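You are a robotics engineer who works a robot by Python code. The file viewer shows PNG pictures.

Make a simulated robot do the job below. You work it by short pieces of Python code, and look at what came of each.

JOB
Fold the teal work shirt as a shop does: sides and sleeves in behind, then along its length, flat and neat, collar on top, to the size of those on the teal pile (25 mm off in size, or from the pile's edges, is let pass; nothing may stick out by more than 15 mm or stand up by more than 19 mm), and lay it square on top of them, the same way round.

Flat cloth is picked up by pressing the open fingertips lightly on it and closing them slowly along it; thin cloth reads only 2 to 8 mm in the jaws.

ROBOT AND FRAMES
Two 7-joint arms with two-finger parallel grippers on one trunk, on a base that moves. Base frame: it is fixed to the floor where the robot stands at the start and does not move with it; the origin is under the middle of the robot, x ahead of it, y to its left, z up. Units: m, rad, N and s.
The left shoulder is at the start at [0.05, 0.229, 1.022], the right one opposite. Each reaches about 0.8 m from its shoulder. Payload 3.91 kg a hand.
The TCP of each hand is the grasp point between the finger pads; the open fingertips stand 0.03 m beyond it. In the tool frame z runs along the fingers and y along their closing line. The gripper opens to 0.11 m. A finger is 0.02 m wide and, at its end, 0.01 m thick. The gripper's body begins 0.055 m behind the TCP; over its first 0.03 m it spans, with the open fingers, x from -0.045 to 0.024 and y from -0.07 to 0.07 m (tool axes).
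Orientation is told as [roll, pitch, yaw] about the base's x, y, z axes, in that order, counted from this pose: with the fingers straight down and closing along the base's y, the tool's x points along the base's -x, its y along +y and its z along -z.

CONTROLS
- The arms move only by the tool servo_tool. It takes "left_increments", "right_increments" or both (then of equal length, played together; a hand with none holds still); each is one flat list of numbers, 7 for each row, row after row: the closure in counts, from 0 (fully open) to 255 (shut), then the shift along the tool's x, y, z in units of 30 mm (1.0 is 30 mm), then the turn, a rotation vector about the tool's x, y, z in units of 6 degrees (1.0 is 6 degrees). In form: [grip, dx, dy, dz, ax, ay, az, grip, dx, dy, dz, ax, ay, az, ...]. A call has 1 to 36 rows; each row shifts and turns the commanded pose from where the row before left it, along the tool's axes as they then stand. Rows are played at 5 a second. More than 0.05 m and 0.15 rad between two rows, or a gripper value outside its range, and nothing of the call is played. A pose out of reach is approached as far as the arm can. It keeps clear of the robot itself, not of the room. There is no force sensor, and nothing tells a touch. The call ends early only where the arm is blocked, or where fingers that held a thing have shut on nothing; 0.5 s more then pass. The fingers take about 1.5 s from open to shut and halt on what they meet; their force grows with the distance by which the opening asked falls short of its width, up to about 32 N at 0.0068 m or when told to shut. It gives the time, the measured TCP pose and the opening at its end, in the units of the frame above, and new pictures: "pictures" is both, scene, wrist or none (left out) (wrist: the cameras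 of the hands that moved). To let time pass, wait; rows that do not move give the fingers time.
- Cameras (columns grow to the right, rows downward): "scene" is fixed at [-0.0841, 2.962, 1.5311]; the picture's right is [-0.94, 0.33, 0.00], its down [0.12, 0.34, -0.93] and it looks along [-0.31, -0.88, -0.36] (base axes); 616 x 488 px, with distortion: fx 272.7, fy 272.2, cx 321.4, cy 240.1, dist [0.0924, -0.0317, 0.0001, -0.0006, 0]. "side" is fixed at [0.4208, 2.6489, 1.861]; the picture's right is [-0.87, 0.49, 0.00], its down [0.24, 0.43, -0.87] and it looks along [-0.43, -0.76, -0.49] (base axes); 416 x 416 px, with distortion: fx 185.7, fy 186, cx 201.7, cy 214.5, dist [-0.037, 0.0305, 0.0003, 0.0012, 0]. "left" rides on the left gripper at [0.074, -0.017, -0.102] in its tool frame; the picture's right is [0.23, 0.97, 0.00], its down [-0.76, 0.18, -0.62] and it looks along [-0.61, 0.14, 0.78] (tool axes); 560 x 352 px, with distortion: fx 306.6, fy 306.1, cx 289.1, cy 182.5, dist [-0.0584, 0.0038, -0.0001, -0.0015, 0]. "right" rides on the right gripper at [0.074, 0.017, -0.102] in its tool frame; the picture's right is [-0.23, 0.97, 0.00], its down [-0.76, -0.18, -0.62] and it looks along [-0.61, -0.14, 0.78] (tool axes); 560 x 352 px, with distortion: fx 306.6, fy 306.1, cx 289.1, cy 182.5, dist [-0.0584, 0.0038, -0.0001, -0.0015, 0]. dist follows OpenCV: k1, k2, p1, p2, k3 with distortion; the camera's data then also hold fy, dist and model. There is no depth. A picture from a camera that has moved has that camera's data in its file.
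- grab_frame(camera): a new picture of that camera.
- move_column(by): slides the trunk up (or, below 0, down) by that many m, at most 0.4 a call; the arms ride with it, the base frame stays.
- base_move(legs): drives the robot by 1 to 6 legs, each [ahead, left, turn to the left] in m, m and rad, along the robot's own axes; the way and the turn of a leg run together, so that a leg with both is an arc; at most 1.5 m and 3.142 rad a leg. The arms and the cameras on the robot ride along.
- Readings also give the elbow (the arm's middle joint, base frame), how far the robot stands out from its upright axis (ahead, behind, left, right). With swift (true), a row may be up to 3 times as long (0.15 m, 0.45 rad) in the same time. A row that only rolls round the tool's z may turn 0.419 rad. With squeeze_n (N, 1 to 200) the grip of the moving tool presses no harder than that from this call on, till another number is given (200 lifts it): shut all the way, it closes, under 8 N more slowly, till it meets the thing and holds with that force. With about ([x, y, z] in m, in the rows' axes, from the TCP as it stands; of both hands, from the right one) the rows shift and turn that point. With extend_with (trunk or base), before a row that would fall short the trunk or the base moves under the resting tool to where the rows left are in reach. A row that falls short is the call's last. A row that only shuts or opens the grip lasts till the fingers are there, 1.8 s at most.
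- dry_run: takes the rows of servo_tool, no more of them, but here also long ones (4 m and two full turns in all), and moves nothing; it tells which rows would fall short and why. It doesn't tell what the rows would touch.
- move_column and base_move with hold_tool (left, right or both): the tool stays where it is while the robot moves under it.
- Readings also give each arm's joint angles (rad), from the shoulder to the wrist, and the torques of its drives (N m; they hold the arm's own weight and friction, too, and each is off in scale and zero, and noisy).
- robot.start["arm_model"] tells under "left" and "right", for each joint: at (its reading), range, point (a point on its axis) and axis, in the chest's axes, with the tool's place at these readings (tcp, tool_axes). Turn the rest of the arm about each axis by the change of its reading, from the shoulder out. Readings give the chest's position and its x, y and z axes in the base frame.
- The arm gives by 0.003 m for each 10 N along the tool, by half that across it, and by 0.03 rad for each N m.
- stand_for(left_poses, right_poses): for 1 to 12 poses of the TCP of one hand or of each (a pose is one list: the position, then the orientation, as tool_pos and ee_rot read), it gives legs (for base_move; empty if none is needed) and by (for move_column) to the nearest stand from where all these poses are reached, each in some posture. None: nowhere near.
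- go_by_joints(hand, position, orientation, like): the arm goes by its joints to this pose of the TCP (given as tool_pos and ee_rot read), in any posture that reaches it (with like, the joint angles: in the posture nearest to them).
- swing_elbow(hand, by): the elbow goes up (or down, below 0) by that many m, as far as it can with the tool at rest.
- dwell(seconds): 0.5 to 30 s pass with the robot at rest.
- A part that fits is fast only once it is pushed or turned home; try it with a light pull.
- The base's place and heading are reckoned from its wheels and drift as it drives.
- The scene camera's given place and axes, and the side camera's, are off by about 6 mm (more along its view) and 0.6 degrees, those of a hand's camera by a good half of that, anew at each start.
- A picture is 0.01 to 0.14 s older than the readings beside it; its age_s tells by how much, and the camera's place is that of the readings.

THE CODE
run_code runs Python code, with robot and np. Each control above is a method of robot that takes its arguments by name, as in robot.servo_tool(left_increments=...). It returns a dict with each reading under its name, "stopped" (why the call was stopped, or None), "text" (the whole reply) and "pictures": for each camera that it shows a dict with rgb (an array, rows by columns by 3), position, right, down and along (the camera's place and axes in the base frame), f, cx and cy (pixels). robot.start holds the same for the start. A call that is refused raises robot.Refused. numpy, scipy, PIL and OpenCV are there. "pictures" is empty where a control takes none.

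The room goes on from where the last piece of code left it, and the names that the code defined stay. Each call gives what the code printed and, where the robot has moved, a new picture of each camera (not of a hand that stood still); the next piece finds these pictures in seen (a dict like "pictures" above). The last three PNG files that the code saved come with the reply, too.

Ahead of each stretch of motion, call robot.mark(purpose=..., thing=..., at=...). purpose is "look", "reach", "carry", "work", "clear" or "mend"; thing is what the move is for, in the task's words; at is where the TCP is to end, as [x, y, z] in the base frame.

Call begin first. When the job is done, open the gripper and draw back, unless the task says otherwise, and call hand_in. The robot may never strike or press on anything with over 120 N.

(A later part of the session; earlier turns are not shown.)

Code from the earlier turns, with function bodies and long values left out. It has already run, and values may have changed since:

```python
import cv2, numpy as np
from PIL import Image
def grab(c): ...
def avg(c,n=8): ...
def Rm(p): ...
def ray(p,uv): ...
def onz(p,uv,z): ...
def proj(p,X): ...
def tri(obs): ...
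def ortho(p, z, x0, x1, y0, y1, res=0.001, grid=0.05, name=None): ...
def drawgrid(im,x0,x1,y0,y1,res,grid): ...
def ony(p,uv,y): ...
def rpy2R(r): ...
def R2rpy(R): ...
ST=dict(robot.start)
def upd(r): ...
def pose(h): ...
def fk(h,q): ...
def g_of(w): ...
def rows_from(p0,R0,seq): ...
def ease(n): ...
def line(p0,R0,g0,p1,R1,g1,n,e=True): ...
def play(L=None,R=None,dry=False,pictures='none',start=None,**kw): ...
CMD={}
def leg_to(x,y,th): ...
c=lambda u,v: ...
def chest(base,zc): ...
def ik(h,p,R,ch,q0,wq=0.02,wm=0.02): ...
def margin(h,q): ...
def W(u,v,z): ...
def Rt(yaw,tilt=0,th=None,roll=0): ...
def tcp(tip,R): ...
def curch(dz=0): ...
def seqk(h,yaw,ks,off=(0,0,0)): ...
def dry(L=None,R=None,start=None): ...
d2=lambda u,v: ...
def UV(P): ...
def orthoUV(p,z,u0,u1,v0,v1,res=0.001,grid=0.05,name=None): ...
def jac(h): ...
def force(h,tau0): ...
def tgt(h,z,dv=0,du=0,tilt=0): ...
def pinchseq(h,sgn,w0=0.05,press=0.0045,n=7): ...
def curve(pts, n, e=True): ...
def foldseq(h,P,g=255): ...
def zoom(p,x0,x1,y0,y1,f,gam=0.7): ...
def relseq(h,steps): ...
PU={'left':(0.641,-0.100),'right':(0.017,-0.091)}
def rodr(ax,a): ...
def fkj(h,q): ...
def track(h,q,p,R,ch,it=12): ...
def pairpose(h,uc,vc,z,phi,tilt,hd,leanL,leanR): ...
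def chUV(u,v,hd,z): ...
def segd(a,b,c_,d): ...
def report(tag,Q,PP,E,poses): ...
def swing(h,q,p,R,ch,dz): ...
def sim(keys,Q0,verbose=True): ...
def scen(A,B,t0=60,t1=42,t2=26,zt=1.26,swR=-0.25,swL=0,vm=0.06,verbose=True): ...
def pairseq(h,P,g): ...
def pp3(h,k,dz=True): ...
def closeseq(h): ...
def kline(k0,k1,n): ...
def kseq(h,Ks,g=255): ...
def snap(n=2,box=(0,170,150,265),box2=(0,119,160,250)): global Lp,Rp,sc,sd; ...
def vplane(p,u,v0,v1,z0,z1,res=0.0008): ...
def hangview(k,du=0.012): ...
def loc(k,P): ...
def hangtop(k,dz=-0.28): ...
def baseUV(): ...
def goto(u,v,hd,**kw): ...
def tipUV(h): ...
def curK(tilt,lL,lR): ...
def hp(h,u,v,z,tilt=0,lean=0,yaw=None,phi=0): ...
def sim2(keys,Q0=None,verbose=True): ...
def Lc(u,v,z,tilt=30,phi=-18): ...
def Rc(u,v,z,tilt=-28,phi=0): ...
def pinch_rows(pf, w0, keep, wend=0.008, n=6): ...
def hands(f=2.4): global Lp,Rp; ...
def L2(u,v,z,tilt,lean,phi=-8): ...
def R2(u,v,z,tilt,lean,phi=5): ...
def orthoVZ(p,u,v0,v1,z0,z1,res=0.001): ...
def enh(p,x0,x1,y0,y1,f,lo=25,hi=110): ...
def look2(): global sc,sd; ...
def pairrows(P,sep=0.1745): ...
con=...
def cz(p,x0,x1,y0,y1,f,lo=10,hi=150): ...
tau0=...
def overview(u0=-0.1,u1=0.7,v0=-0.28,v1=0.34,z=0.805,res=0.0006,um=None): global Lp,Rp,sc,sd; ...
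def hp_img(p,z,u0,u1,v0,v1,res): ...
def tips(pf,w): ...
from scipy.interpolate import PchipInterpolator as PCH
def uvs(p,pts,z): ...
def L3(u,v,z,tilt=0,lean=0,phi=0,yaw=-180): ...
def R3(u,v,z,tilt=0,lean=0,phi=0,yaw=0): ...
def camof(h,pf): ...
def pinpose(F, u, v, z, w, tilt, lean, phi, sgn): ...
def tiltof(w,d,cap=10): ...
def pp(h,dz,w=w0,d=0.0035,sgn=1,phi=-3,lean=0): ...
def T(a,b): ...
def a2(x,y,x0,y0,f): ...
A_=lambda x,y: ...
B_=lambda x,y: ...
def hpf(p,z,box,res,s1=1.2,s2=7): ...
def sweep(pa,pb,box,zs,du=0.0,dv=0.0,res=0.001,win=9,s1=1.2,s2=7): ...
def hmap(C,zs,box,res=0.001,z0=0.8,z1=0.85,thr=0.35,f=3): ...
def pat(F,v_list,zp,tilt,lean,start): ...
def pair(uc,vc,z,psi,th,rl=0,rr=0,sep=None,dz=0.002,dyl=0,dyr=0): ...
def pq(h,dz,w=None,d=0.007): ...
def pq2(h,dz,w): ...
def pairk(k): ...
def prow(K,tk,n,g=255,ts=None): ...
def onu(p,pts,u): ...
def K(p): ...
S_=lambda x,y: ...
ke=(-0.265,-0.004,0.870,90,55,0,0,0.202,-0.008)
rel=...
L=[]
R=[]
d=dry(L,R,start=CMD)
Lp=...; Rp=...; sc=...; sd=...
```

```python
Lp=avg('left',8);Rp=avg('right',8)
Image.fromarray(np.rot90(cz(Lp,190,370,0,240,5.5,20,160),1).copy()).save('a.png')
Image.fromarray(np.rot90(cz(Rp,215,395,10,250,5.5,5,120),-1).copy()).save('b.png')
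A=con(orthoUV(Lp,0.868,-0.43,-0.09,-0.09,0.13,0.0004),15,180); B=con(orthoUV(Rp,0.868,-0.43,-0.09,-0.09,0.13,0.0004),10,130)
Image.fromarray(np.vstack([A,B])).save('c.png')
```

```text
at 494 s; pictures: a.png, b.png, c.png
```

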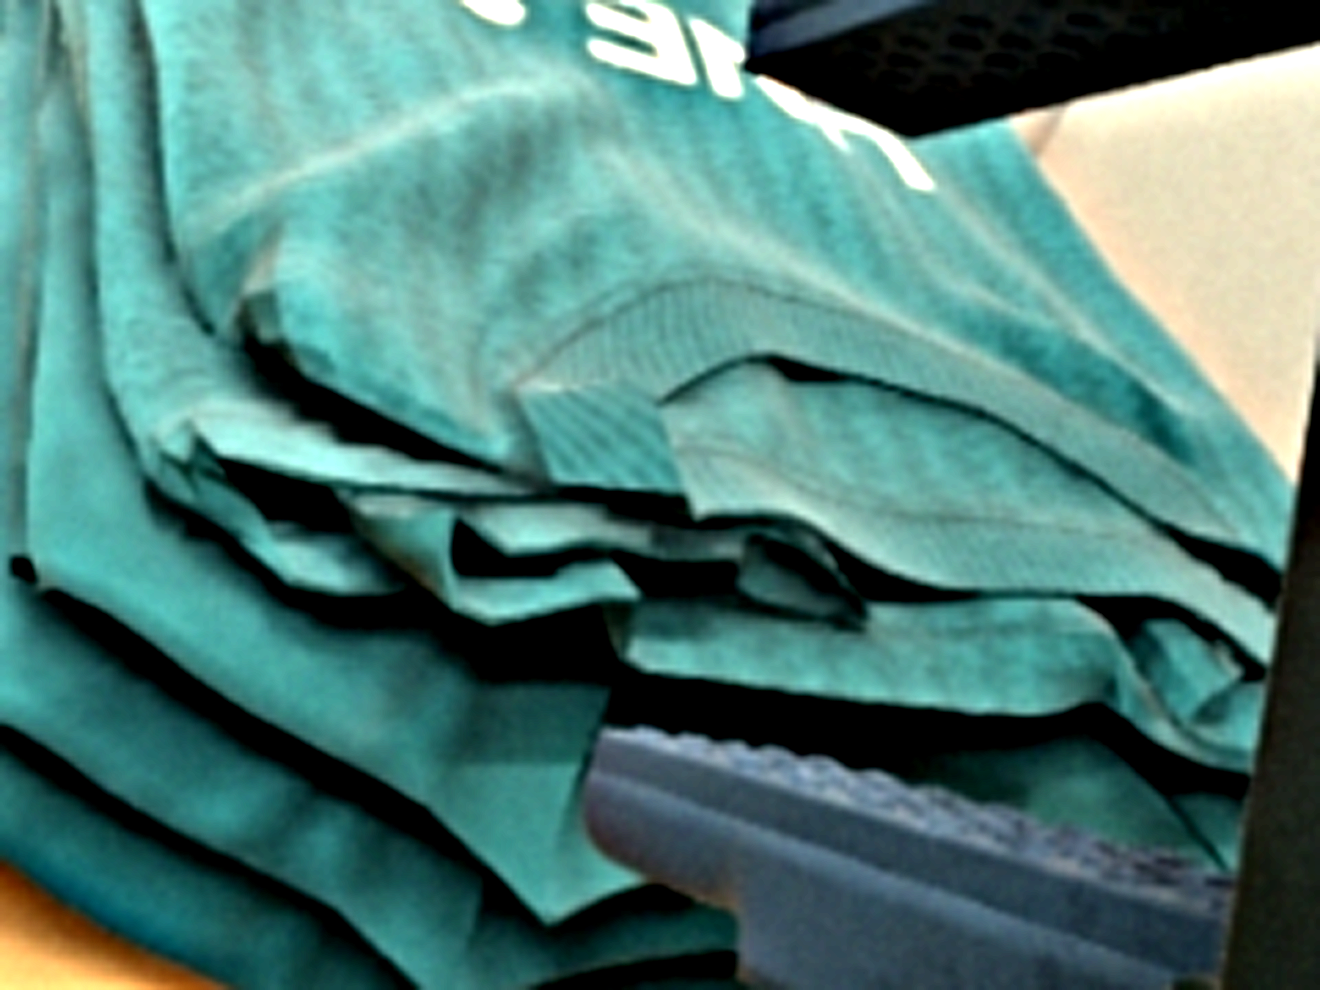

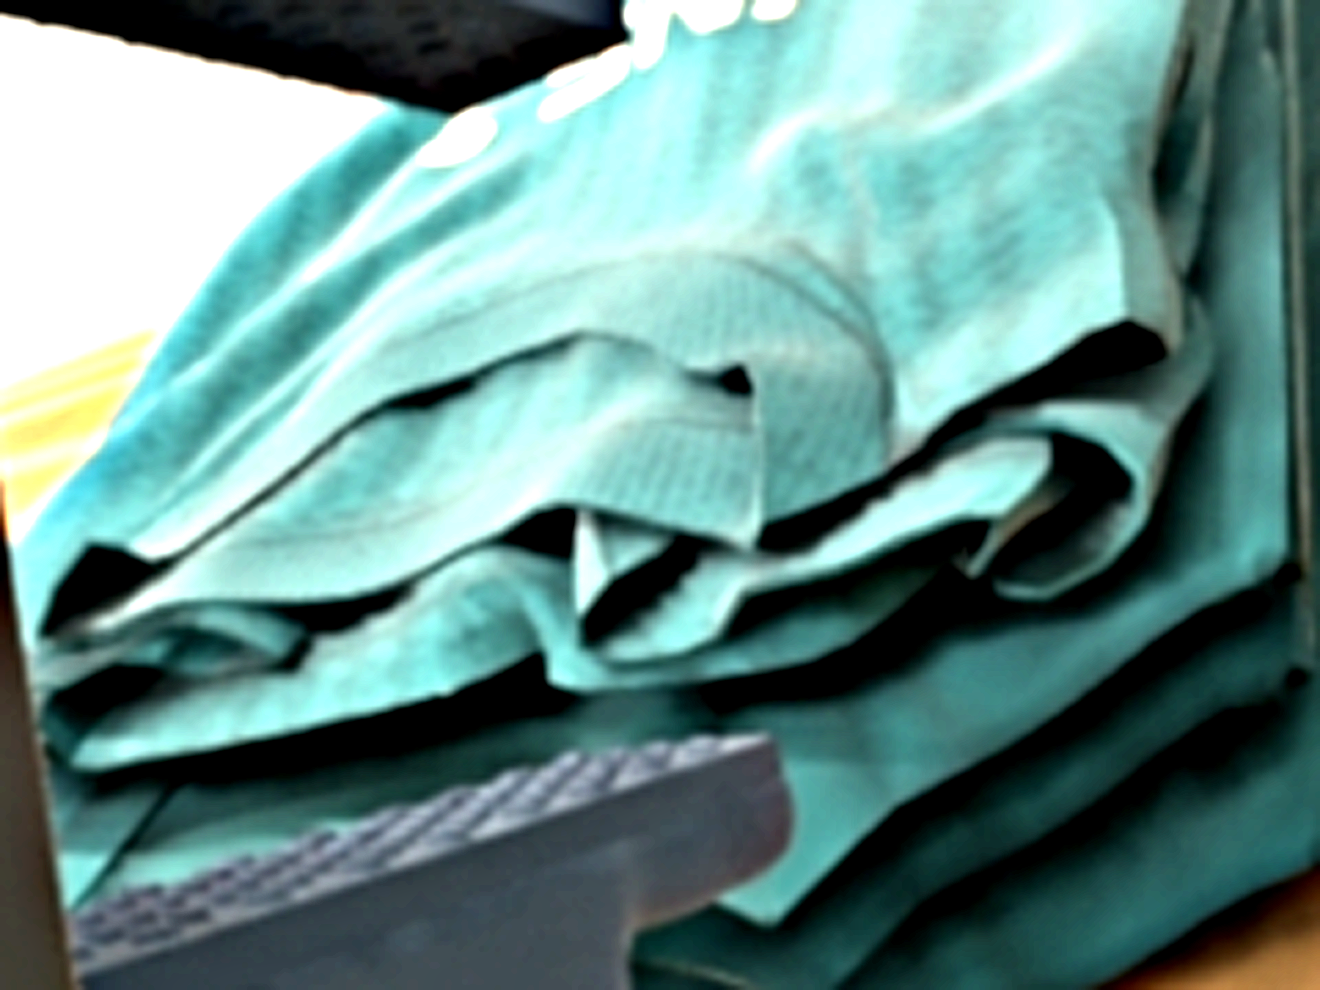

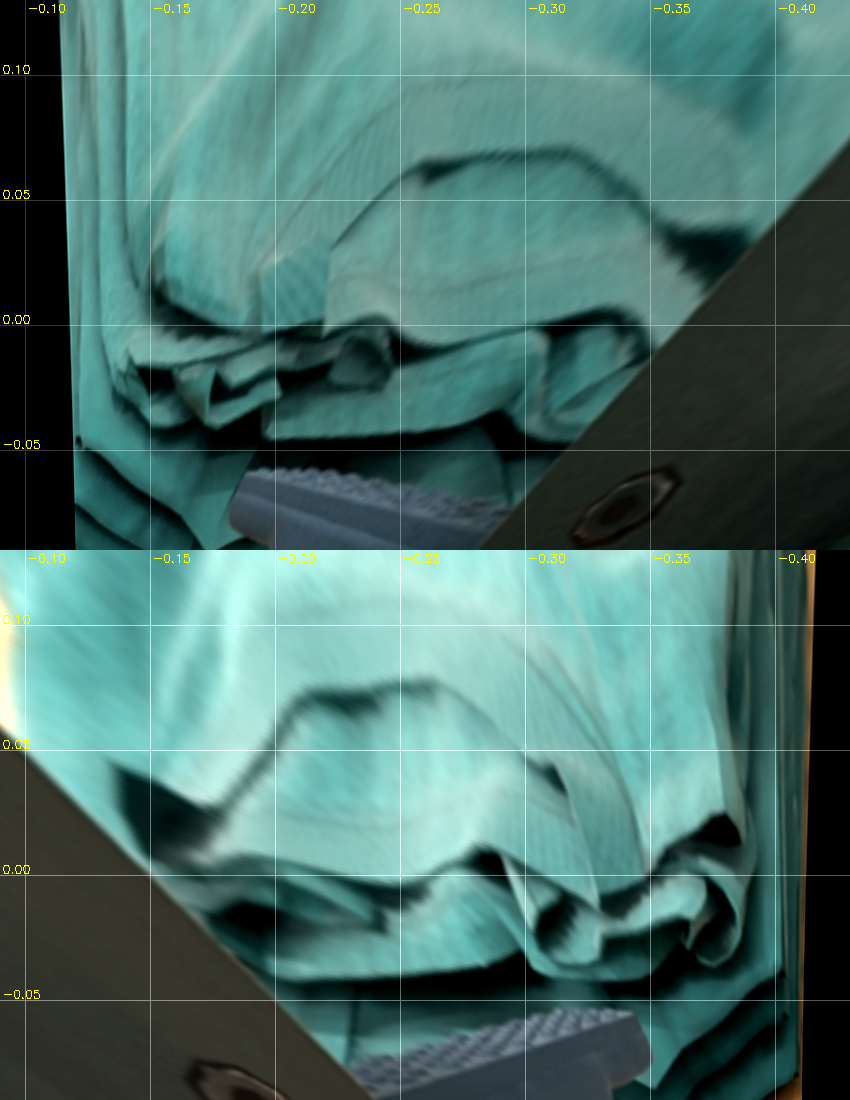

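```python
def TT(a,b):
    X,e=tri([(Lp,a),(Rp,b)]); return np.round(UV(X).ravel(),4).tolist(),np.round(np.ravel(e),1).tolist()
A_=lambda j,i:(190+(989-i+0.5)/5.5-0.5,(j+0.5)/5.5-0.5); B_=lambda j,i:(215+(i+0.5)/5.5-0.5,10+(1319-j+0.5)/5.5-0.5)
print('left collar tip',TT(A_(692,515),B_(40,637)))
print('left rib kink',TT(A_(660,402),B_(88,543)))
print('neck front L',TT(A_(765,355),B_(385,405)))
print('neck front R',TT(A_(985,408),B_(585,333)))
print('flap corner',TT(A_(865,628),B_(300,668)))
print('hem corner',TT(A_(622,660),B_(72,768)))
print('back hem kink',TT(A_(1080,600),B_(500,548)))
print('L letter',TT((337,168),(208,87)))
```

```text
left collar tip ([-0.2005, -0.0312, 0.8878], [3.3, 0.8, 2.5, -0.5])
left rib kink ([-0.2, -0.0091, 0.8922], [3.3, 1.0, 2.5, -0.7])
neck front L ([-0.241, 0.0387, 0.8813], [1.4, 0.5, 1.3, -0.4])
neck front R ([-0.2905, 0.0371, 0.8847], [1.0, 0.3, 1.1, -0.3])
flap corner ([-0.245, -0.023, 0.8675], [0.8, 0.2, 0.7, -0.1])
hem corner ([-0.1972, -0.04, 0.8662], [1.3, 0.2, 1.0, -0.1])
back hem kink ([-0.2902, -0.0151, 0.8774], [0.9, 0.2, 1.0, -0.2])
L letter ([-0.3291, 0.157, 0.8913], [1.5, 0.6, 1.9, -0.7])
at 494 s; pictures: none, as the robot has not moved
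```

```python
kc=(-0.265,-0.089,0.93,90,55,0,0,0.202,-0.008)
kv=(-0.26,0.10,1.03,90,26,-3,0,0.215,0)
b2=tuple(baseUV())
Q=sim2([('view',*pairk(kv),b2),('near',*pairk((-0.262,-0.01,0.865,90,28,0,0,0.2,0)),b2),('mid',*pairk((-0.262,0.14,0.865,90,38,-14,0,0.2,0)),b2),('far',*pairk((-0.262,0.27,0.865,90,48,-32,0,0.22,0)),b2)])
f=PCH([0,0.45,1],np.array([kc,(-0.263,-0.02,0.99,90,42,-1,0,0.208,0),kv])); ts=ease(12)
P=[pairk(f(t)) for t in ts]; gs=[g_of(0.058+0.052*min(1,t*1.5)) for t in ts]
L=[(*p[0],g) for p,g in zip(P,gs)]; R=[(*p[1],g) for p,g in zip(P,gs)]
d=dry(L,R,start=CMD); print(d)
if d.startswith('every'):
    robot.mark(purpose='reach',thing='top of the folded teal work shirt, to pat it flat',at=[float(x) for x in L[-1][0]])
    r=play(L,R,start=CMD); print(UV(np.array(ST['right_elbow'])))
    Lp=avg('left',8);Rp=avg('right',8)
    Image.fromarray(np.vstack([zoom(p,0,560,0,290,2,0.8) for p in (Lp,Rp)])).save('a.png')
    A=con(orthoUV(Lp,0.875,-0.44,-0.09,-0.1,0.33,0.0005),15,180); B=con(orthoUV(Rp,0.875,-0.44,-0.09,-0.1,0.33,0.0005),10,140)
    Image.fromarray(np.hstack([A,B])).save('b.png')
```

```text
view err 0.000 0.000 L [ 1.17 -0.2  -1.02  1.17  0.53 -1.68 -0.53] R [ 0.72  0.57 -0.23  1.69  0.63 -1.81 -1.32] m 0.21 0.20 Relb [-0.43 -0.23  1.05] d 0.22
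near err 0.000 0.000 L [ 0.81 -0.14 -1.32  1.38  0.27 -1.6  -0.24] R [ 0.03  0.62 -0.11  1.99  0.51 -1.41 -1.26] m 0.26 0.52 Relb [-0.44 -0.39  0.99] d 0.20
mid err 0.000 0.000 L [ 0.92 -0.1  -1.22  1.    0.34 -0.99 -0.47] R [ 0.42  0.46 -0.25  1.48  0.42 -1.14 -1.4 ] m 0.30 0.87 Relb [-0.4  -0.29  0.99] d 0.21
far err 0.061 0.000 L [ 1.06 -0.33 -1.08  0.12  1.47 -0.31 -1.83] R [ 0.8   0.3  -0.3   0.77  0.46 -0.69 -1.63] m 0.08 0.70 Relb [-0.35 -0.19  1.05] d 0.24
every row is in reach
left pos [ 0.9329 -0.1648  1.0134] err [-0.1252 -0.0145 -0.0435] rot [ 0.728 -0.012 -1.52 ] w 0.1056 elbow [0.7931, 0.1139, 1.062]
right pos [ 0.9445 -0.3712  1.0131] err [-0.127  -0.0048 -0.0459] rot [-0.728 -0.002  1.632] w 0.1056 elbow [0.585, -0.4808, 0.994]
t 495.9 stopped stopped in row 7 (right hand): the arm was blocked; the commanded pose is now the measured one chest [0.5023, -0.0634, 1.2397]
[[-0.4515 -0.4058  0.994 ]]
at 496 s; pictures: scene, right, left, side, a.png, b.png
```

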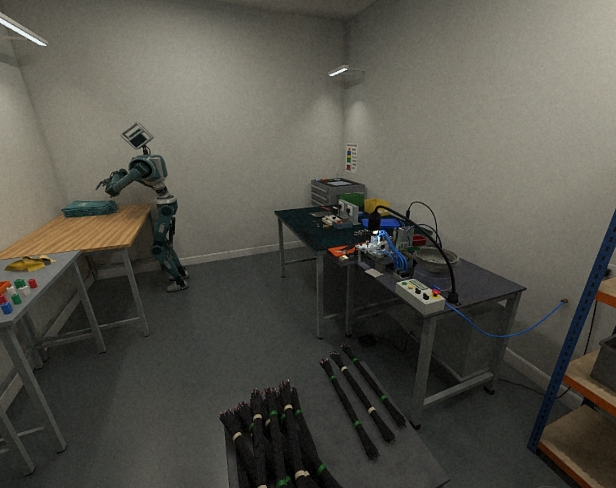

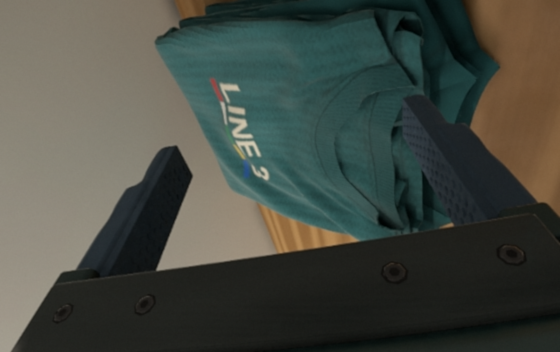

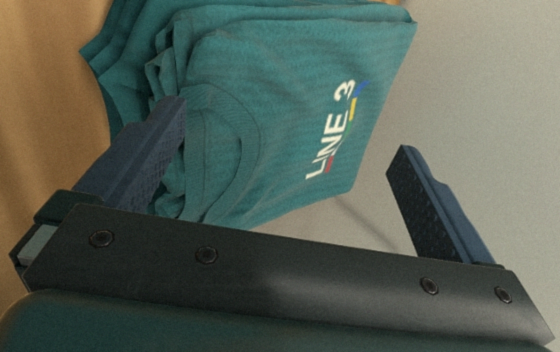

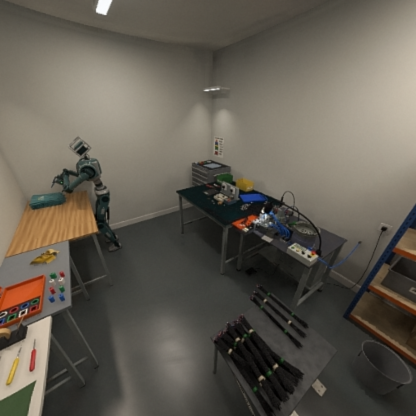

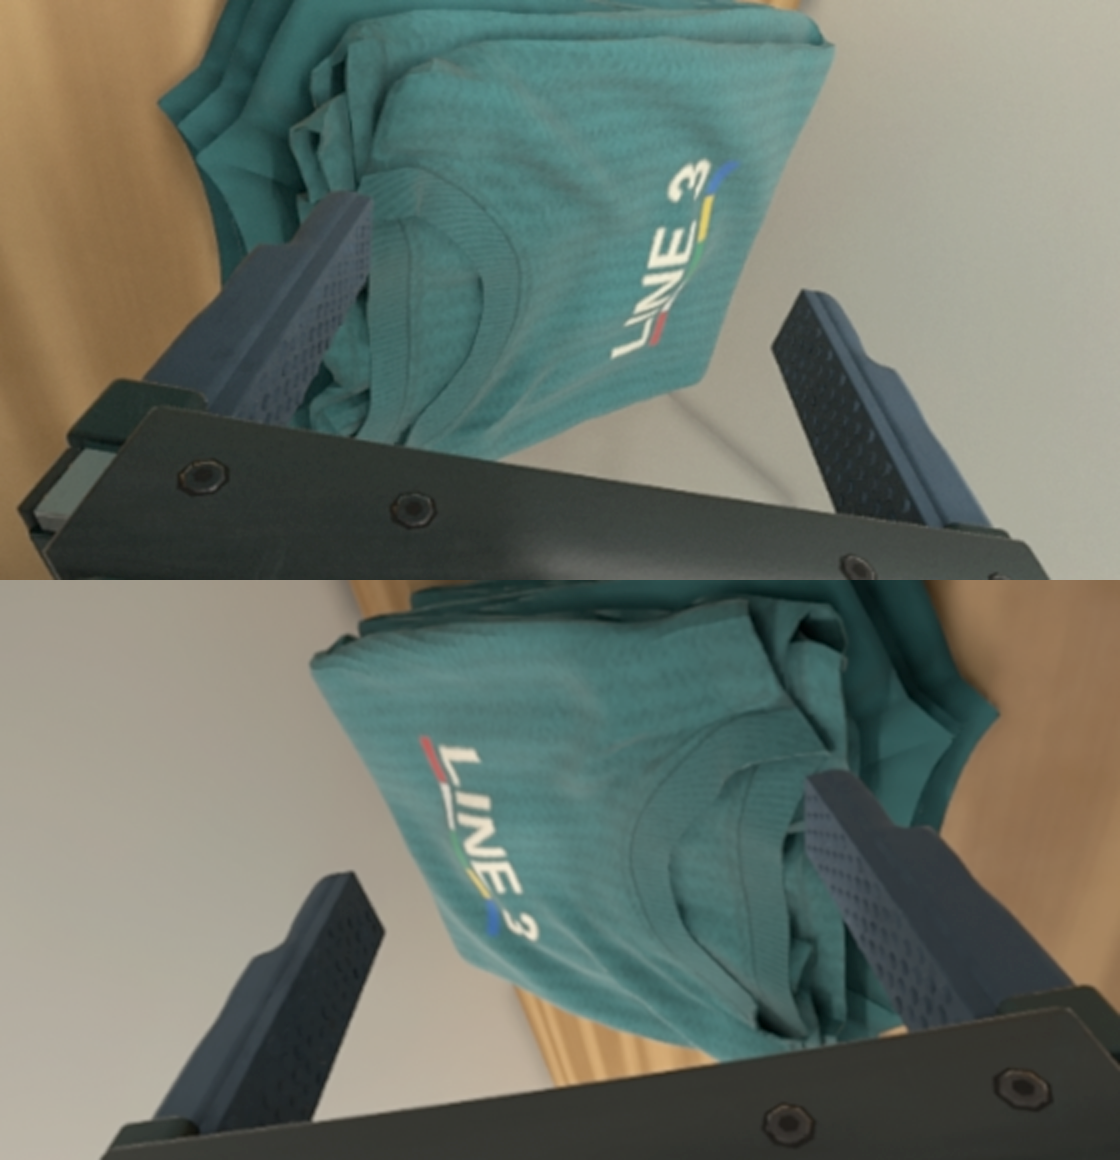

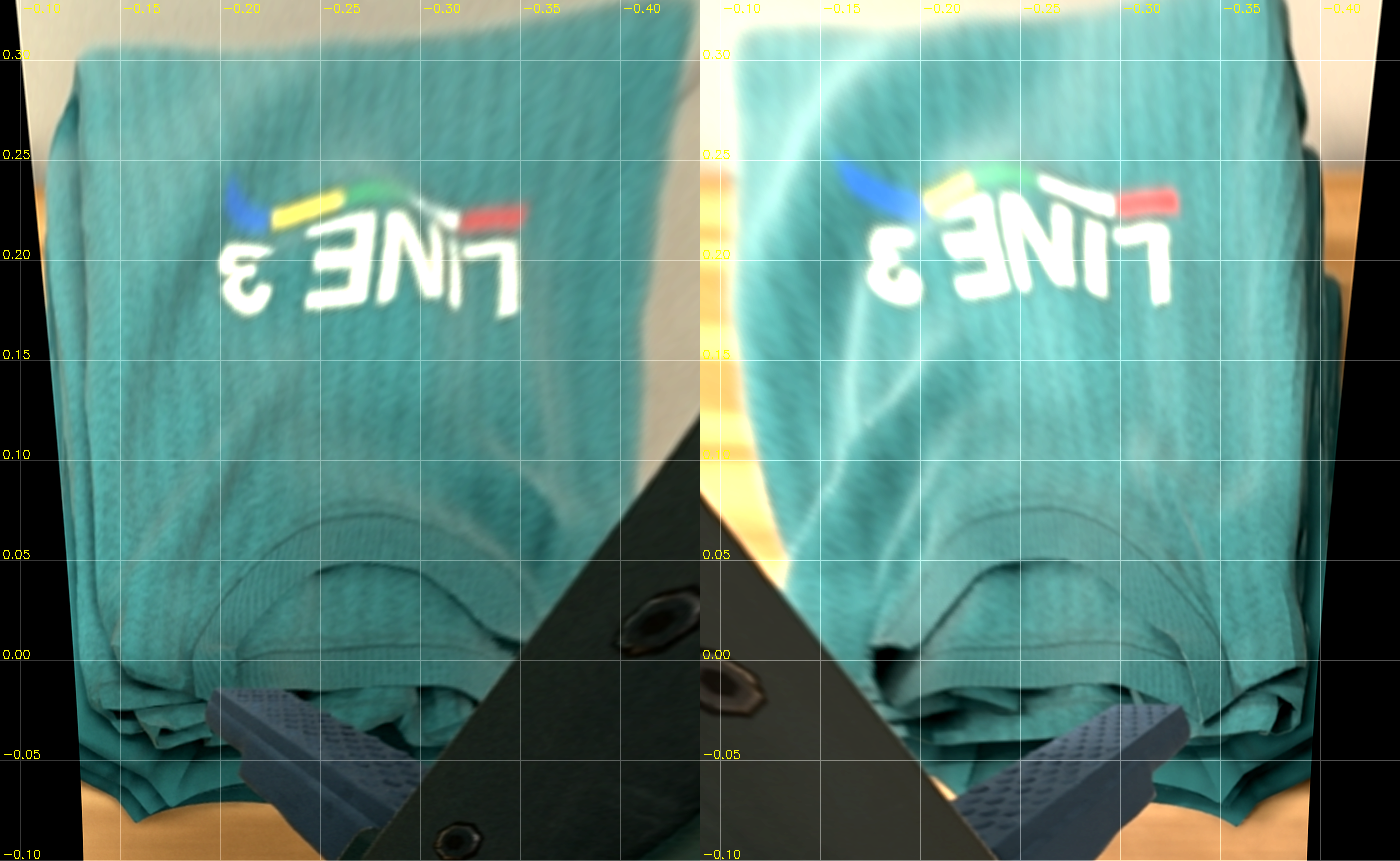

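```python
for h in PU: CMD[h]=pose(h); print(h,tipUV(h),ST[h+'_joint angles'],ST[h+'_joint torques'])
print(ST['text'][-900:] if 'text' in ST else '')
ch=chUV(*baseUV()); q=np.array(ST['right_joint angles'])
for dz in(-0.02,-0.035,-0.045,-0.06):
    q2=swing('right',q,*pose('right'),ch,dz); _,e,P=track('right',q2,*pose('right'),ch); print(dz,np.round(q2,2),np.round(UV(P[3]),3))
```

```text
left [-0.1582 -0.019   0.991 ] [0.93, -0.136, -1.312, 1.686, 0.169, -1.864, -0.192] [9.67, -3.89, 3.84, 2.88, -0.53, 0.09, -0.02]
right [-0.3644 -0.0202  0.9907] [-0.016, 0.651, 0.113, 2.302, 0.564, -1.494, -1.239] [7.21, 9.1, 3.47, 4.66, -0.2, 0.58, -0.05]
 -1.312, 1.686, 0.169, -1.864, -0.192]
left_joint torques: [9.67, -3.89, 3.84, 2.88, -0.53, 0.09, -0.02]
left_elbow: [0.7931, 0.1139, 1.062]
right_tool_pos: [0.9445, -0.3712, 1.0131]
right_ee_rot: [-0.728, -0.002, 1.632]
right_grip_width: 0.1056
right_joint angles: [-0.016, 0.651, 0.113, 2.302, 0.564, -1.494, -1.239]
right_joint torques: [7.21, 9.1, 3.47, 4.66, -0.2, 0.58, -0.05]
right_elbow: [0.585, -0.4808, 0.994]
left joints allow a turn about the tool's z of: [3.665, -1.745]
right joints allow a turn about the tool's z of: [1.92, -2.443]
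trunk travel left (down, up): [-0.46, 0.043]
robot x, y, heading: [0.5041, -0.0627, 0.043]
stands out: [0.5, 0.3, 0.3, 0.49]
chest position: [0.5023, -0.0634, 1.2397]
chest axes: [[0.9992, 0.0387, 0.0004], [-0.0387, 0.9992, -0.0018], [-0.0005, 0.0018, 1.0]]
stopped in row 7 (right hand): the arm was blocked; the commanded pose is now the measured one
-0.02 [ 0.01  0.52  0.17  2.3   0.52 -1.56 -1.36] [[-0.418 -0.4    0.973]]
-0.035 [ 0.03  0.42  0.21  2.3   0.47 -1.61 -1.45] [[-0.392 -0.393  0.959]]
-0.045 [ 0.05  0.32  0.25  2.3   0.42 -1.66 -1.54] [[-0.364 -0.386  0.949]]
-0.06 [ 0.14  0.05  0.37  2.3   0.26 -1.76 -1.82] [[-0.284 -0.357  0.936]]
at 496 s; pictures: none, as the robot has not moved
```

```python
robot.mark(purpose='mend',thing='right elbow clear of the side wall',at=[float(x) for x in pose('right')[0]])
r=upd(robot.swing_elbow(hand='right',by=-0.05)); print(r['stopped'],UV(np.array(ST['right_elbow'])),ST['right_joint angles'],ST['right_joint torques'],tipUV('right'),baseUV())
for h in PU: CMD[h]=pose(h)
Lp=avg('left',8);Rp=avg('right',8)
Image.fromarray(np.rot90(cz(Lp,70,430,0,240,3.6,20,170),1).copy()).save('a.png')
Image.fromarray(np.rot90(cz(Rp,145,505,0,250,3.6,5,120),-1).copy()).save('b.png')
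box=(-0.42,-0.1,-0.07,0.3); zs=np.arange(0.845,0.905,0.001)
best=[]
for dv in(-0.003,0,0.003,0.006):
    C=sweep(Lp,Rp,box,zs,0,dv,s1=1.0,s2=5,win=7); best.append((C.max(0)[60:330,60:260].mean(),dv)); print(best[-1])
C=sweep(Lp,Rp,box,zs,0,max(best)[1],s1=1.0,s2=5,win=7)
Image.fromarray(hmap(C,zs,box,z0=0.85,z1=0.90,thr=0.4)).save('c.png')
```

```text
None [[-0.3619 -0.3841  0.948 ]] [0.054, 0.309, 0.251, 2.302, 0.414, -1.663, -1.557] [6.91, 4.48, 1.37, 5.01, -0.09, 0.57, -0.08] [-0.3658 -0.0196  0.9905] [-0.0313 -0.4619 -1.3286  1.2399]
(np.float32(0.48180005), -0.003)
(np.float32(0.51308817), 0)
(np.float32(0.555417), 0.003)
(np.float32(0.54749215), 0.006)
at 497 s; pictures: scene, side, a.png, b.png, c.png
```

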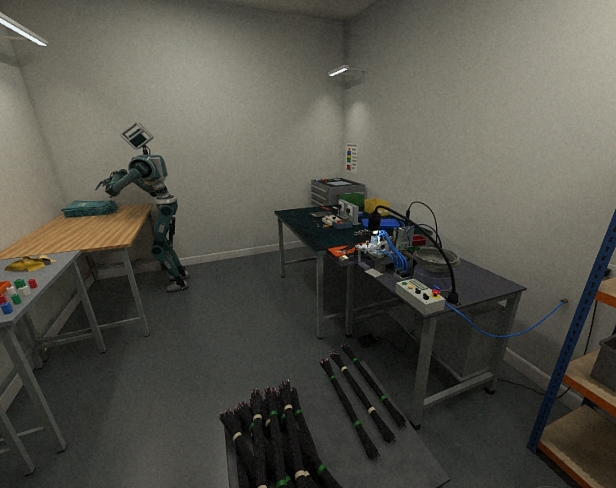

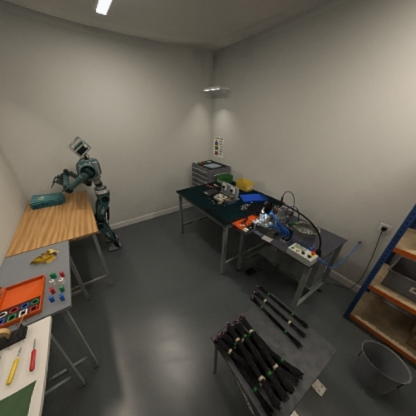

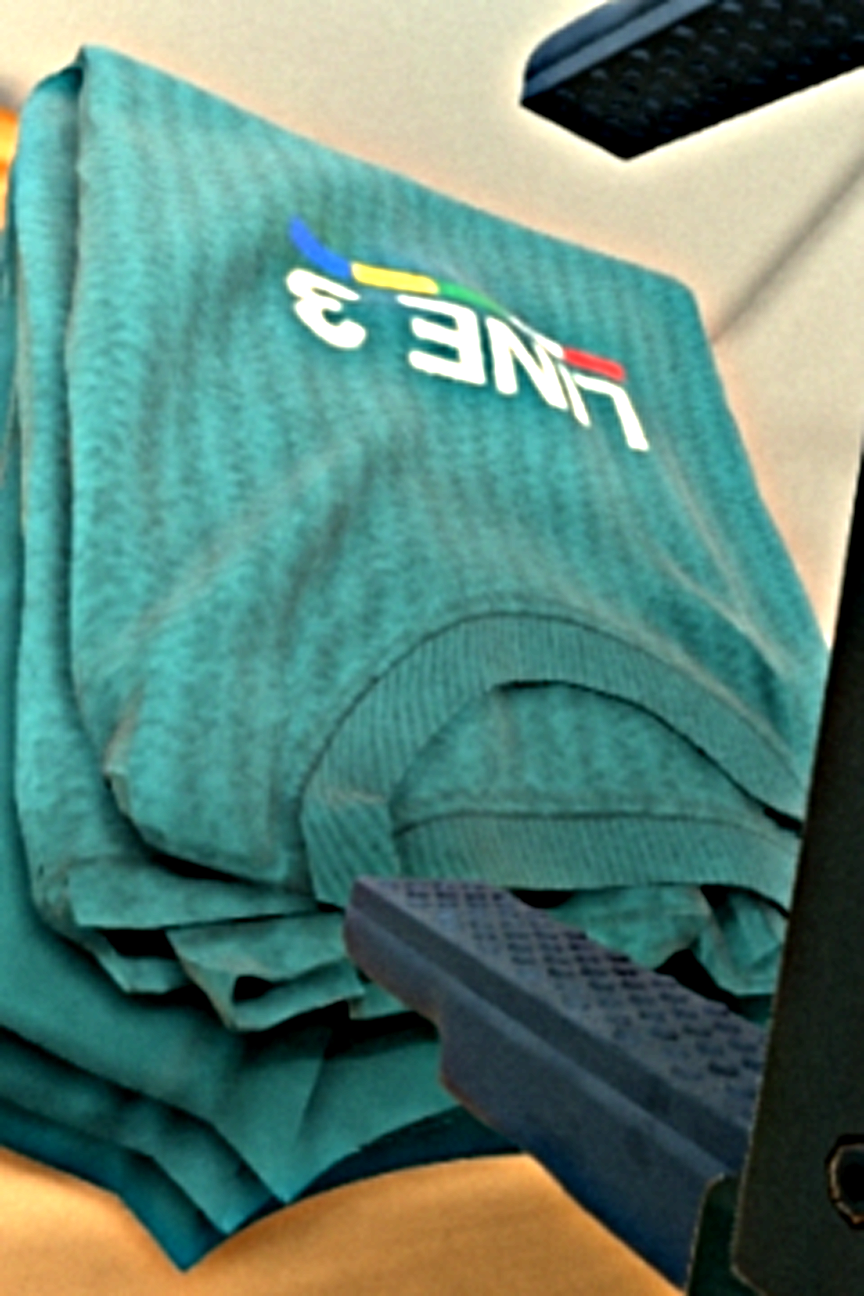

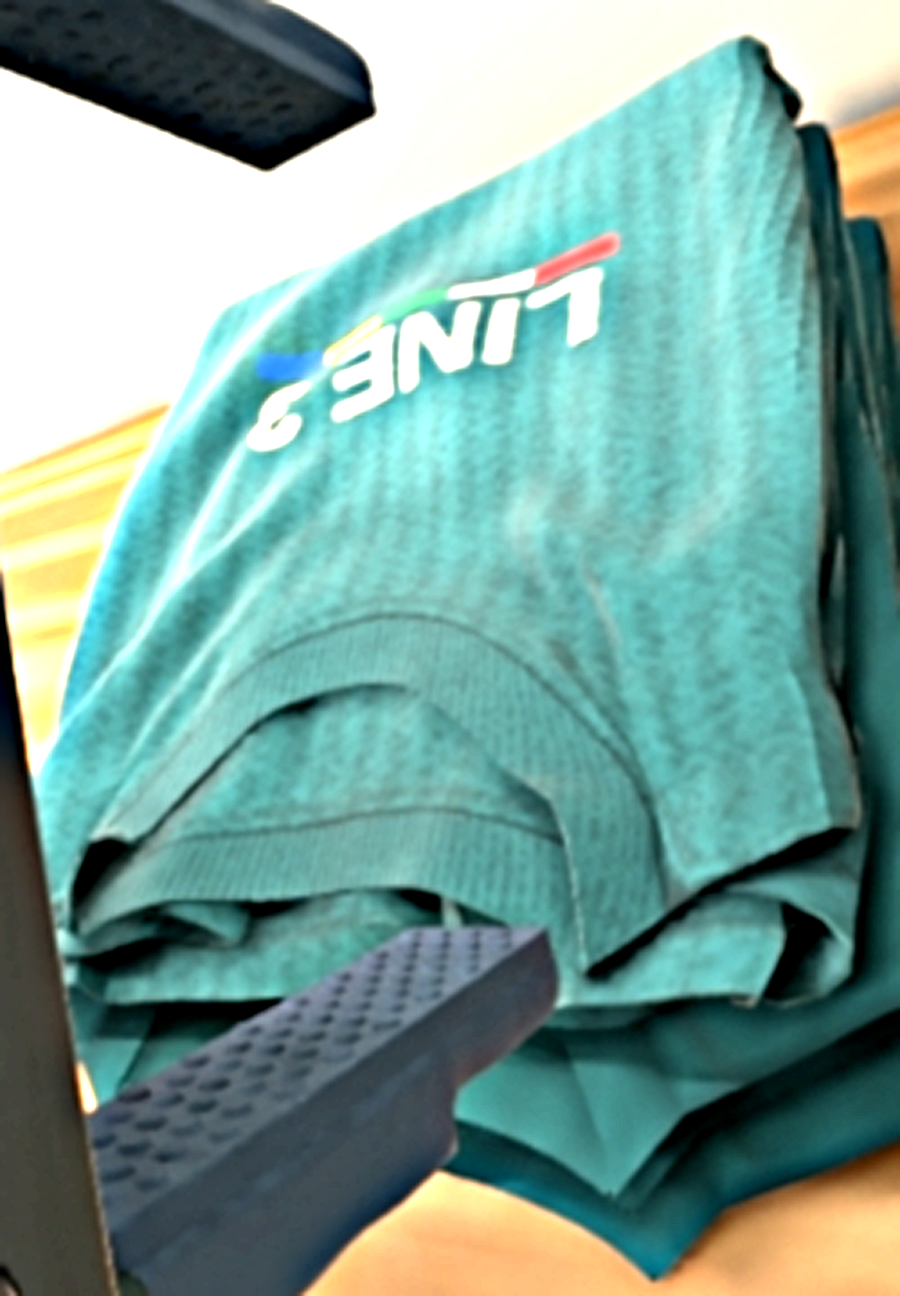

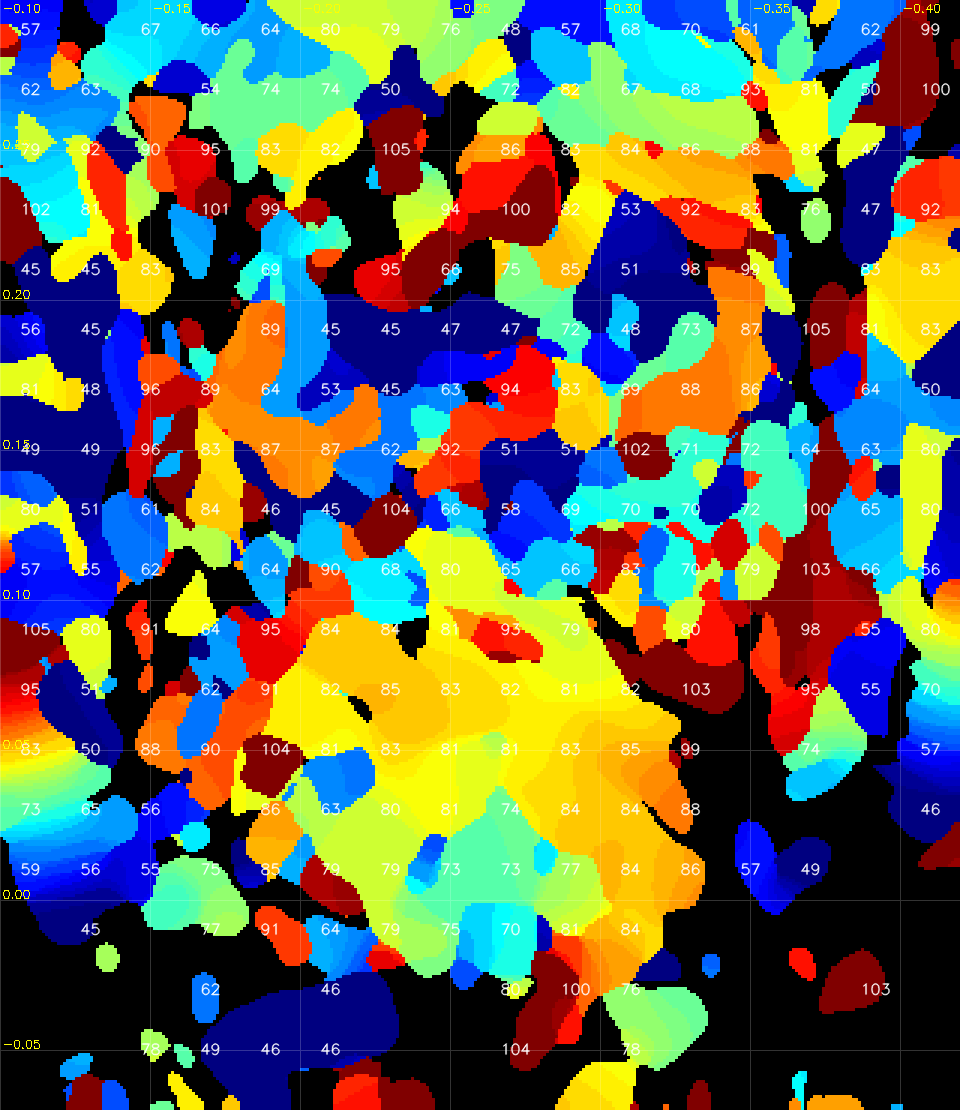

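```python
def elb(Rrows,h='right'):
    ch=chUV(*baseUV()); q=np.array(ST[h+'_joint angles']); E=[]; mg=9
    for p,Rr,g in Rrows:
        q,e,P=track(h,q,p,Rr,ch); E.append(UV(P[3]).ravel()); mg=min(mg,margin(h,q).min())
    E=np.array(E); return 'elbow min u %.3f min z %.3f last %s margin %.2f'%(E[:,0].min(),E[:,2].min(),np.round(E[-1],3),mg),E[:,0].min()
def go(L,R,purpose=None,thing=None):
    d=dry(L,R,start=CMD); ok=d.startswith('every')
    if R is not None:
        t,mu=elb(R); print(t); ok=ok and mu>-0.415
    if not ok: print('NOT PLAYED',d); return False
    if purpose: robot.mark(purpose=purpose,thing=thing,at=[float(x) for x in (L if L is not None else R)[-1][0]])
    r=play(L,R,start=CMD)
    if r['stopped']:
        for h in PU: CMD[h]=pose(h)
    print('Relb',np.round(UV(np.array(ST['right_elbow'])),3)); return not r['stopped']
def LP(u,v,z,th,roll=0,psi=90): return L3(u,v,z,th,roll,psi)
def RP(u,v,z,th,roll=0,psi=90): return R3(u,v,z,th,roll,psi)
def path(F,keys,tk,n,g0,g1,gt=0.6,ts=None):
    f=PCH(tk,np.array(keys,float)); ts=ease(n) if ts is None else ts
    return [(*F(*f(t)),g0+(g1-g0)*min(1,t/gt)) for t in ts]
gq=g_of(0.003)
L=path(LP,[(*tipUV('left'),42,-1),(-0.163,0.018,0.93,33,0),(-0.165,0.026,0.876,30,0)],[0,0.58,1],10,g_of(0.1056),gq,0.65)
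R=path(RP,[(*tipUV('right'),42,0),(-0.362,0.018,0.932,33,0),(-0.360,0.026,0.879,30,0)],[0,0.58,1],10,g_of(0.1056),gq,0.65)
if go(L,R,'work','smooth the collar half of the teal work shirt toward the near edge'):
    for h in PU: tau0[h]=np.array(ST[h+'_joint torques'])
    Lp=avg('left',2);Rp=avg('right',2)
    Image.fromarray(np.vstack([zoom(p,0,560,0,290,2,0.8) for p in (Lp,Rp)])).save('a.png')
```

```text
elbow min u -0.362 min z 0.948 last [-0.351 -0.359  0.948] margin 0.24
left pos [ 0.9832 -0.1692  0.9021] err [-0.     -0.0002  0.0001] rot [ 0.531 -0.005 -1.508] w 0.0025 elbow [0.7781, 0.1049, 1.044]
right pos [ 0.9956 -0.3638  0.9054] err [ 0.0003 -0.0002  0.0004] rot [-0.529 -0.002  1.632] w 0.0023 elbow [0.6242, -0.382, 0.9492]
t 499.5 stopped None chest [0.5027, -0.0652, 1.2398]
Relb [[-0.355 -0.361  0.949]]
at 499 s; pictures: scene, right, left, side, a.png
```

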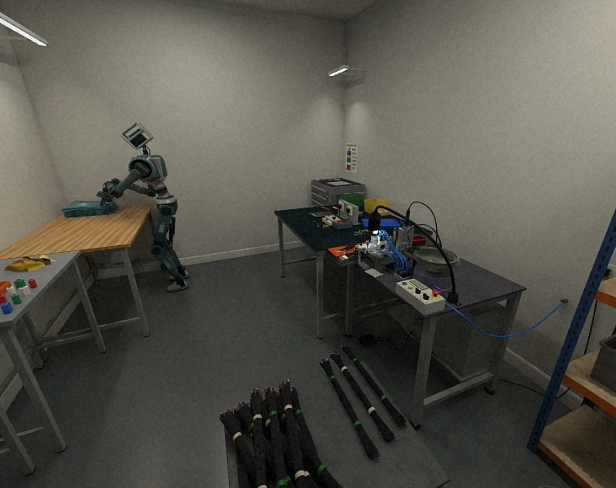

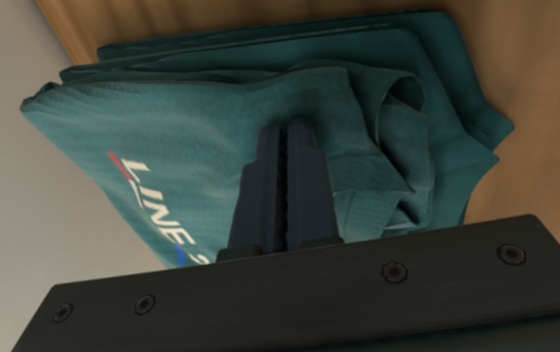

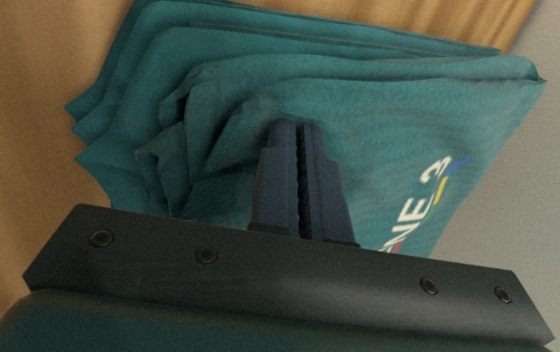

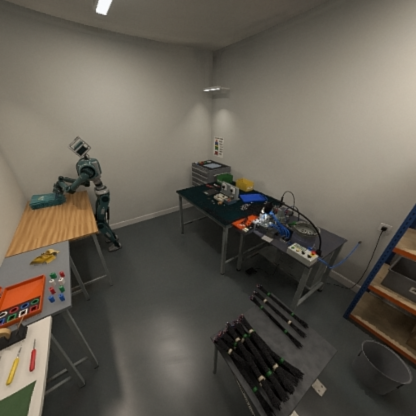

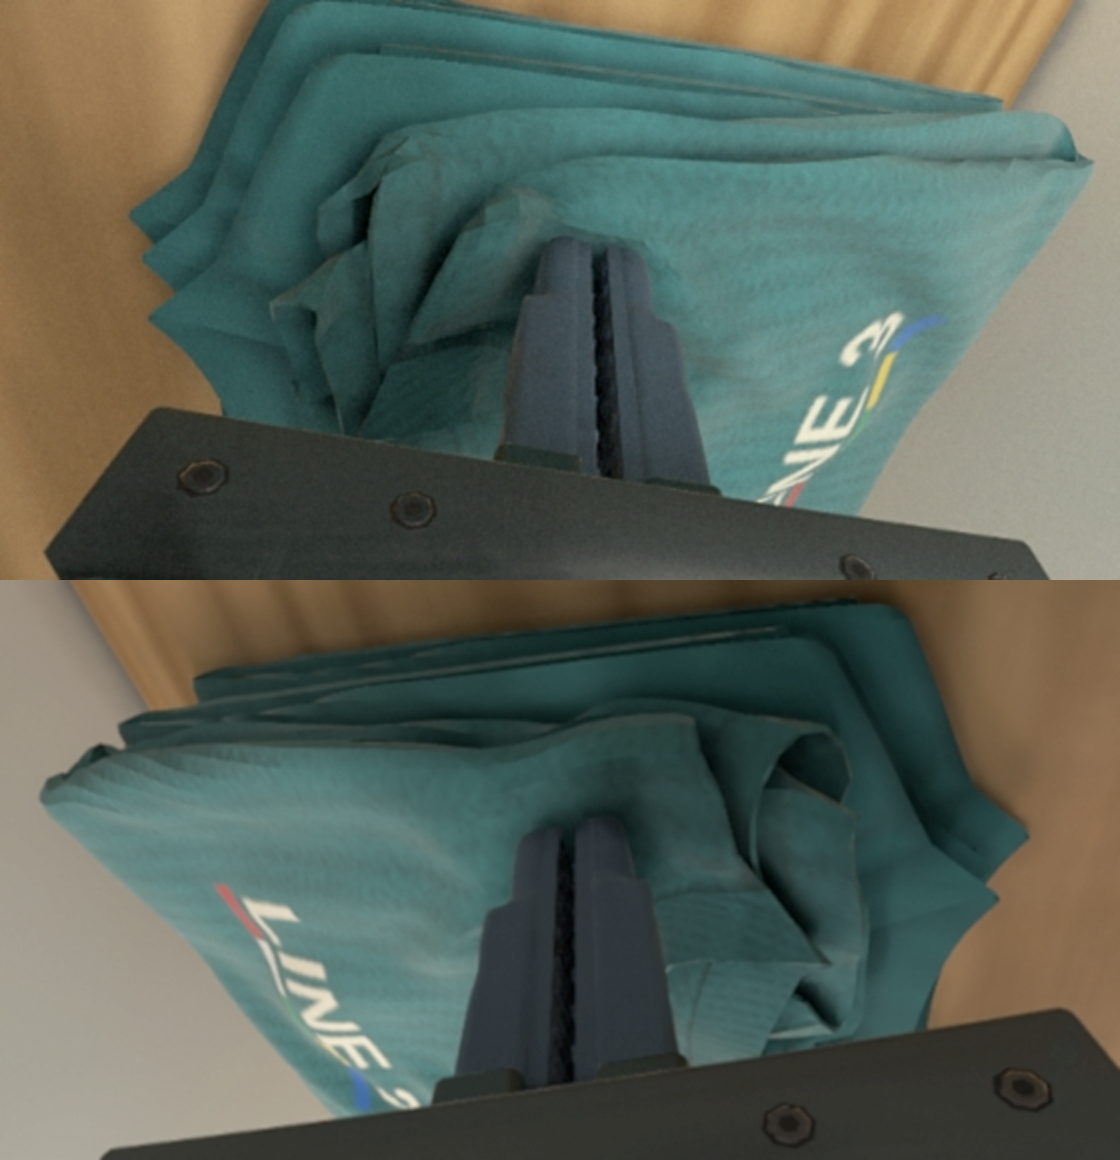

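```python
Lp0,Rp0=Lp,Rp; sc0=avg('scene',12)
L=[(*LP(-0.165,v,z,30),gq) for v,z in[(0.026,0.873),(0.025,0.871),(0.021,0.8705),(0.017,0.8705),(0.014,0.8705)]]
R=[(*RP(-0.360,v,z,30),gq) for v,z in[(0.026,0.876),(0.025,0.874),(0.021,0.8735),(0.017,0.8735),(0.014,0.8735)]]
if go(L,R):
    for h in PU: print(h,tipUV(h),np.round(force(h,tau0[h]),1))
    Lp=avg('left',2);Rp=avg('right',2); sc=avg('scene',12)
    def cmp(pa,pb,z,box,res=0.0003):
        return np.hstack([con(orthoUV(p,z,*box,res,grid=0.02),10,150) for p in(pa,pb)])
    Image.fromarray(np.vstack([cmp(Lp0,Lp,0.868,(-0.24,-0.11,-0.09,0.06)),cmp(Rp0,Rp,0.868,(-0.42,-0.29,-0.09,0.06))[:,:866]])).save('a.png')
    Image.fromarray(np.vstack([cz(p,55,125,192,220,15,10,130) for p in(sc0,sc)])).save('b.png')
```

```text
elbow min u -0.355 min z 0.947 last [-0.355 -0.373  0.947] margin 0.49
left pos [ 0.9728 -0.1706  0.8982] err [ 0.0016 -0.0009  0.0017] rot [ 0.529 -0.004 -1.506] w 0.0019 elbow [0.774, 0.1051, 1.0399]
right pos [ 0.9834 -0.3644  0.9006] err [ 0.0001 -0.      0.0011] rot [-0.531  0.     1.632] w 0.0022 elbow [0.611, -0.3789, 0.9461]
t 501.0 stopped None chest [0.5027, -0.065, 1.2398]
Relb [[-0.351 -0.373  0.946]]
left [-0.166   0.0157  0.8723] [1.8 1.1 3.9]
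right [-0.36    0.0143  0.8747] [-0.4 -0.8  3.1]
Traceback (most recent call last):
  File "code174", line 9, in <module>
    Image.fromarray(np.vstack([cmp(Lp0,Lp,0.868,(-0.24,-0.11,-0.09,0.06)),cmp(Rp0,Rp,0.868,(-0.42,-0.29,-0.09,0.06))[:,:866]])).save('a.png')
                    ~~~~~~~~~^^^^^^^^^^^^^^^^^^^^^^^^^^^^^^^^^^^^^^^^^^^^^^^^^^^^^^^^^^^^^^^^^^^^^^^^^^^^^^^^^^^^^^^^^^^^^^^^^
ValueError: all the input array dimensions except for the concatenation axis must match exactly, but along dimension 1, the array at index 0 has size 868 and the array at index 1 has size 866
at 510 s; pictures: scene, right, left, side
```

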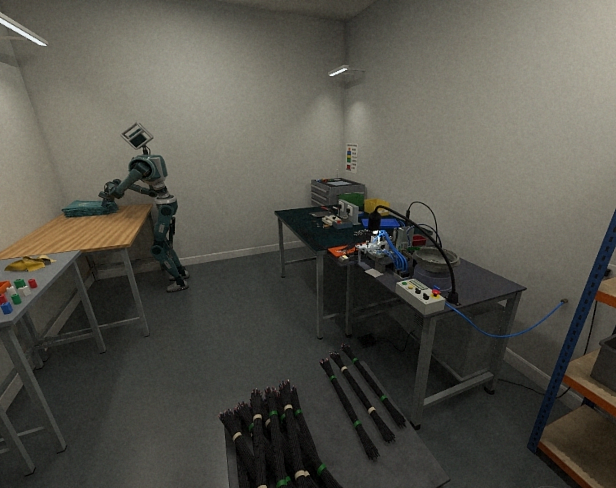

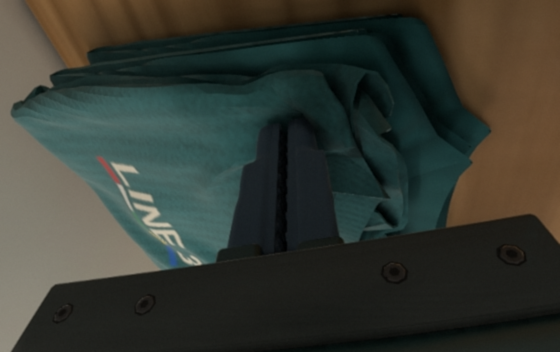

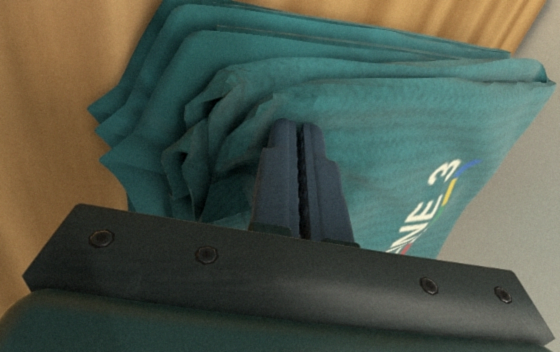

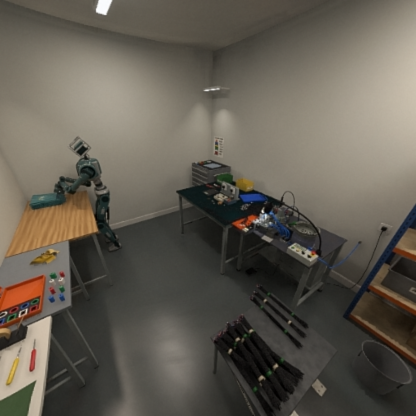

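```python
def vs(*ims):
    w=min(i.shape[1] for i in ims); return np.vstack([i[:,:w] for i in ims])
Image.fromarray(vs(cmp(Lp0,Lp,0.868,(-0.24,-0.11,-0.09,0.06)),cmp(Rp0,Rp,0.868,(-0.42,-0.29,-0.09,0.06)))).save('a.png')
Image.fromarray(vs(*[cz(p,55,125,192,220,15,10,130) for p in(sc0,sc)])).save('b.png')
Image.fromarray(vs(cmp(Lp0,Lp,0.885,(-0.30,-0.1,0.1,0.33),0.0005),cmp(Rp0,Rp,0.885,(-0.42,-0.22,0.1,0.33),0.0005))).save('c.png')
```

```text
at 510 s; pictures: a.png, b.png, c.png
```

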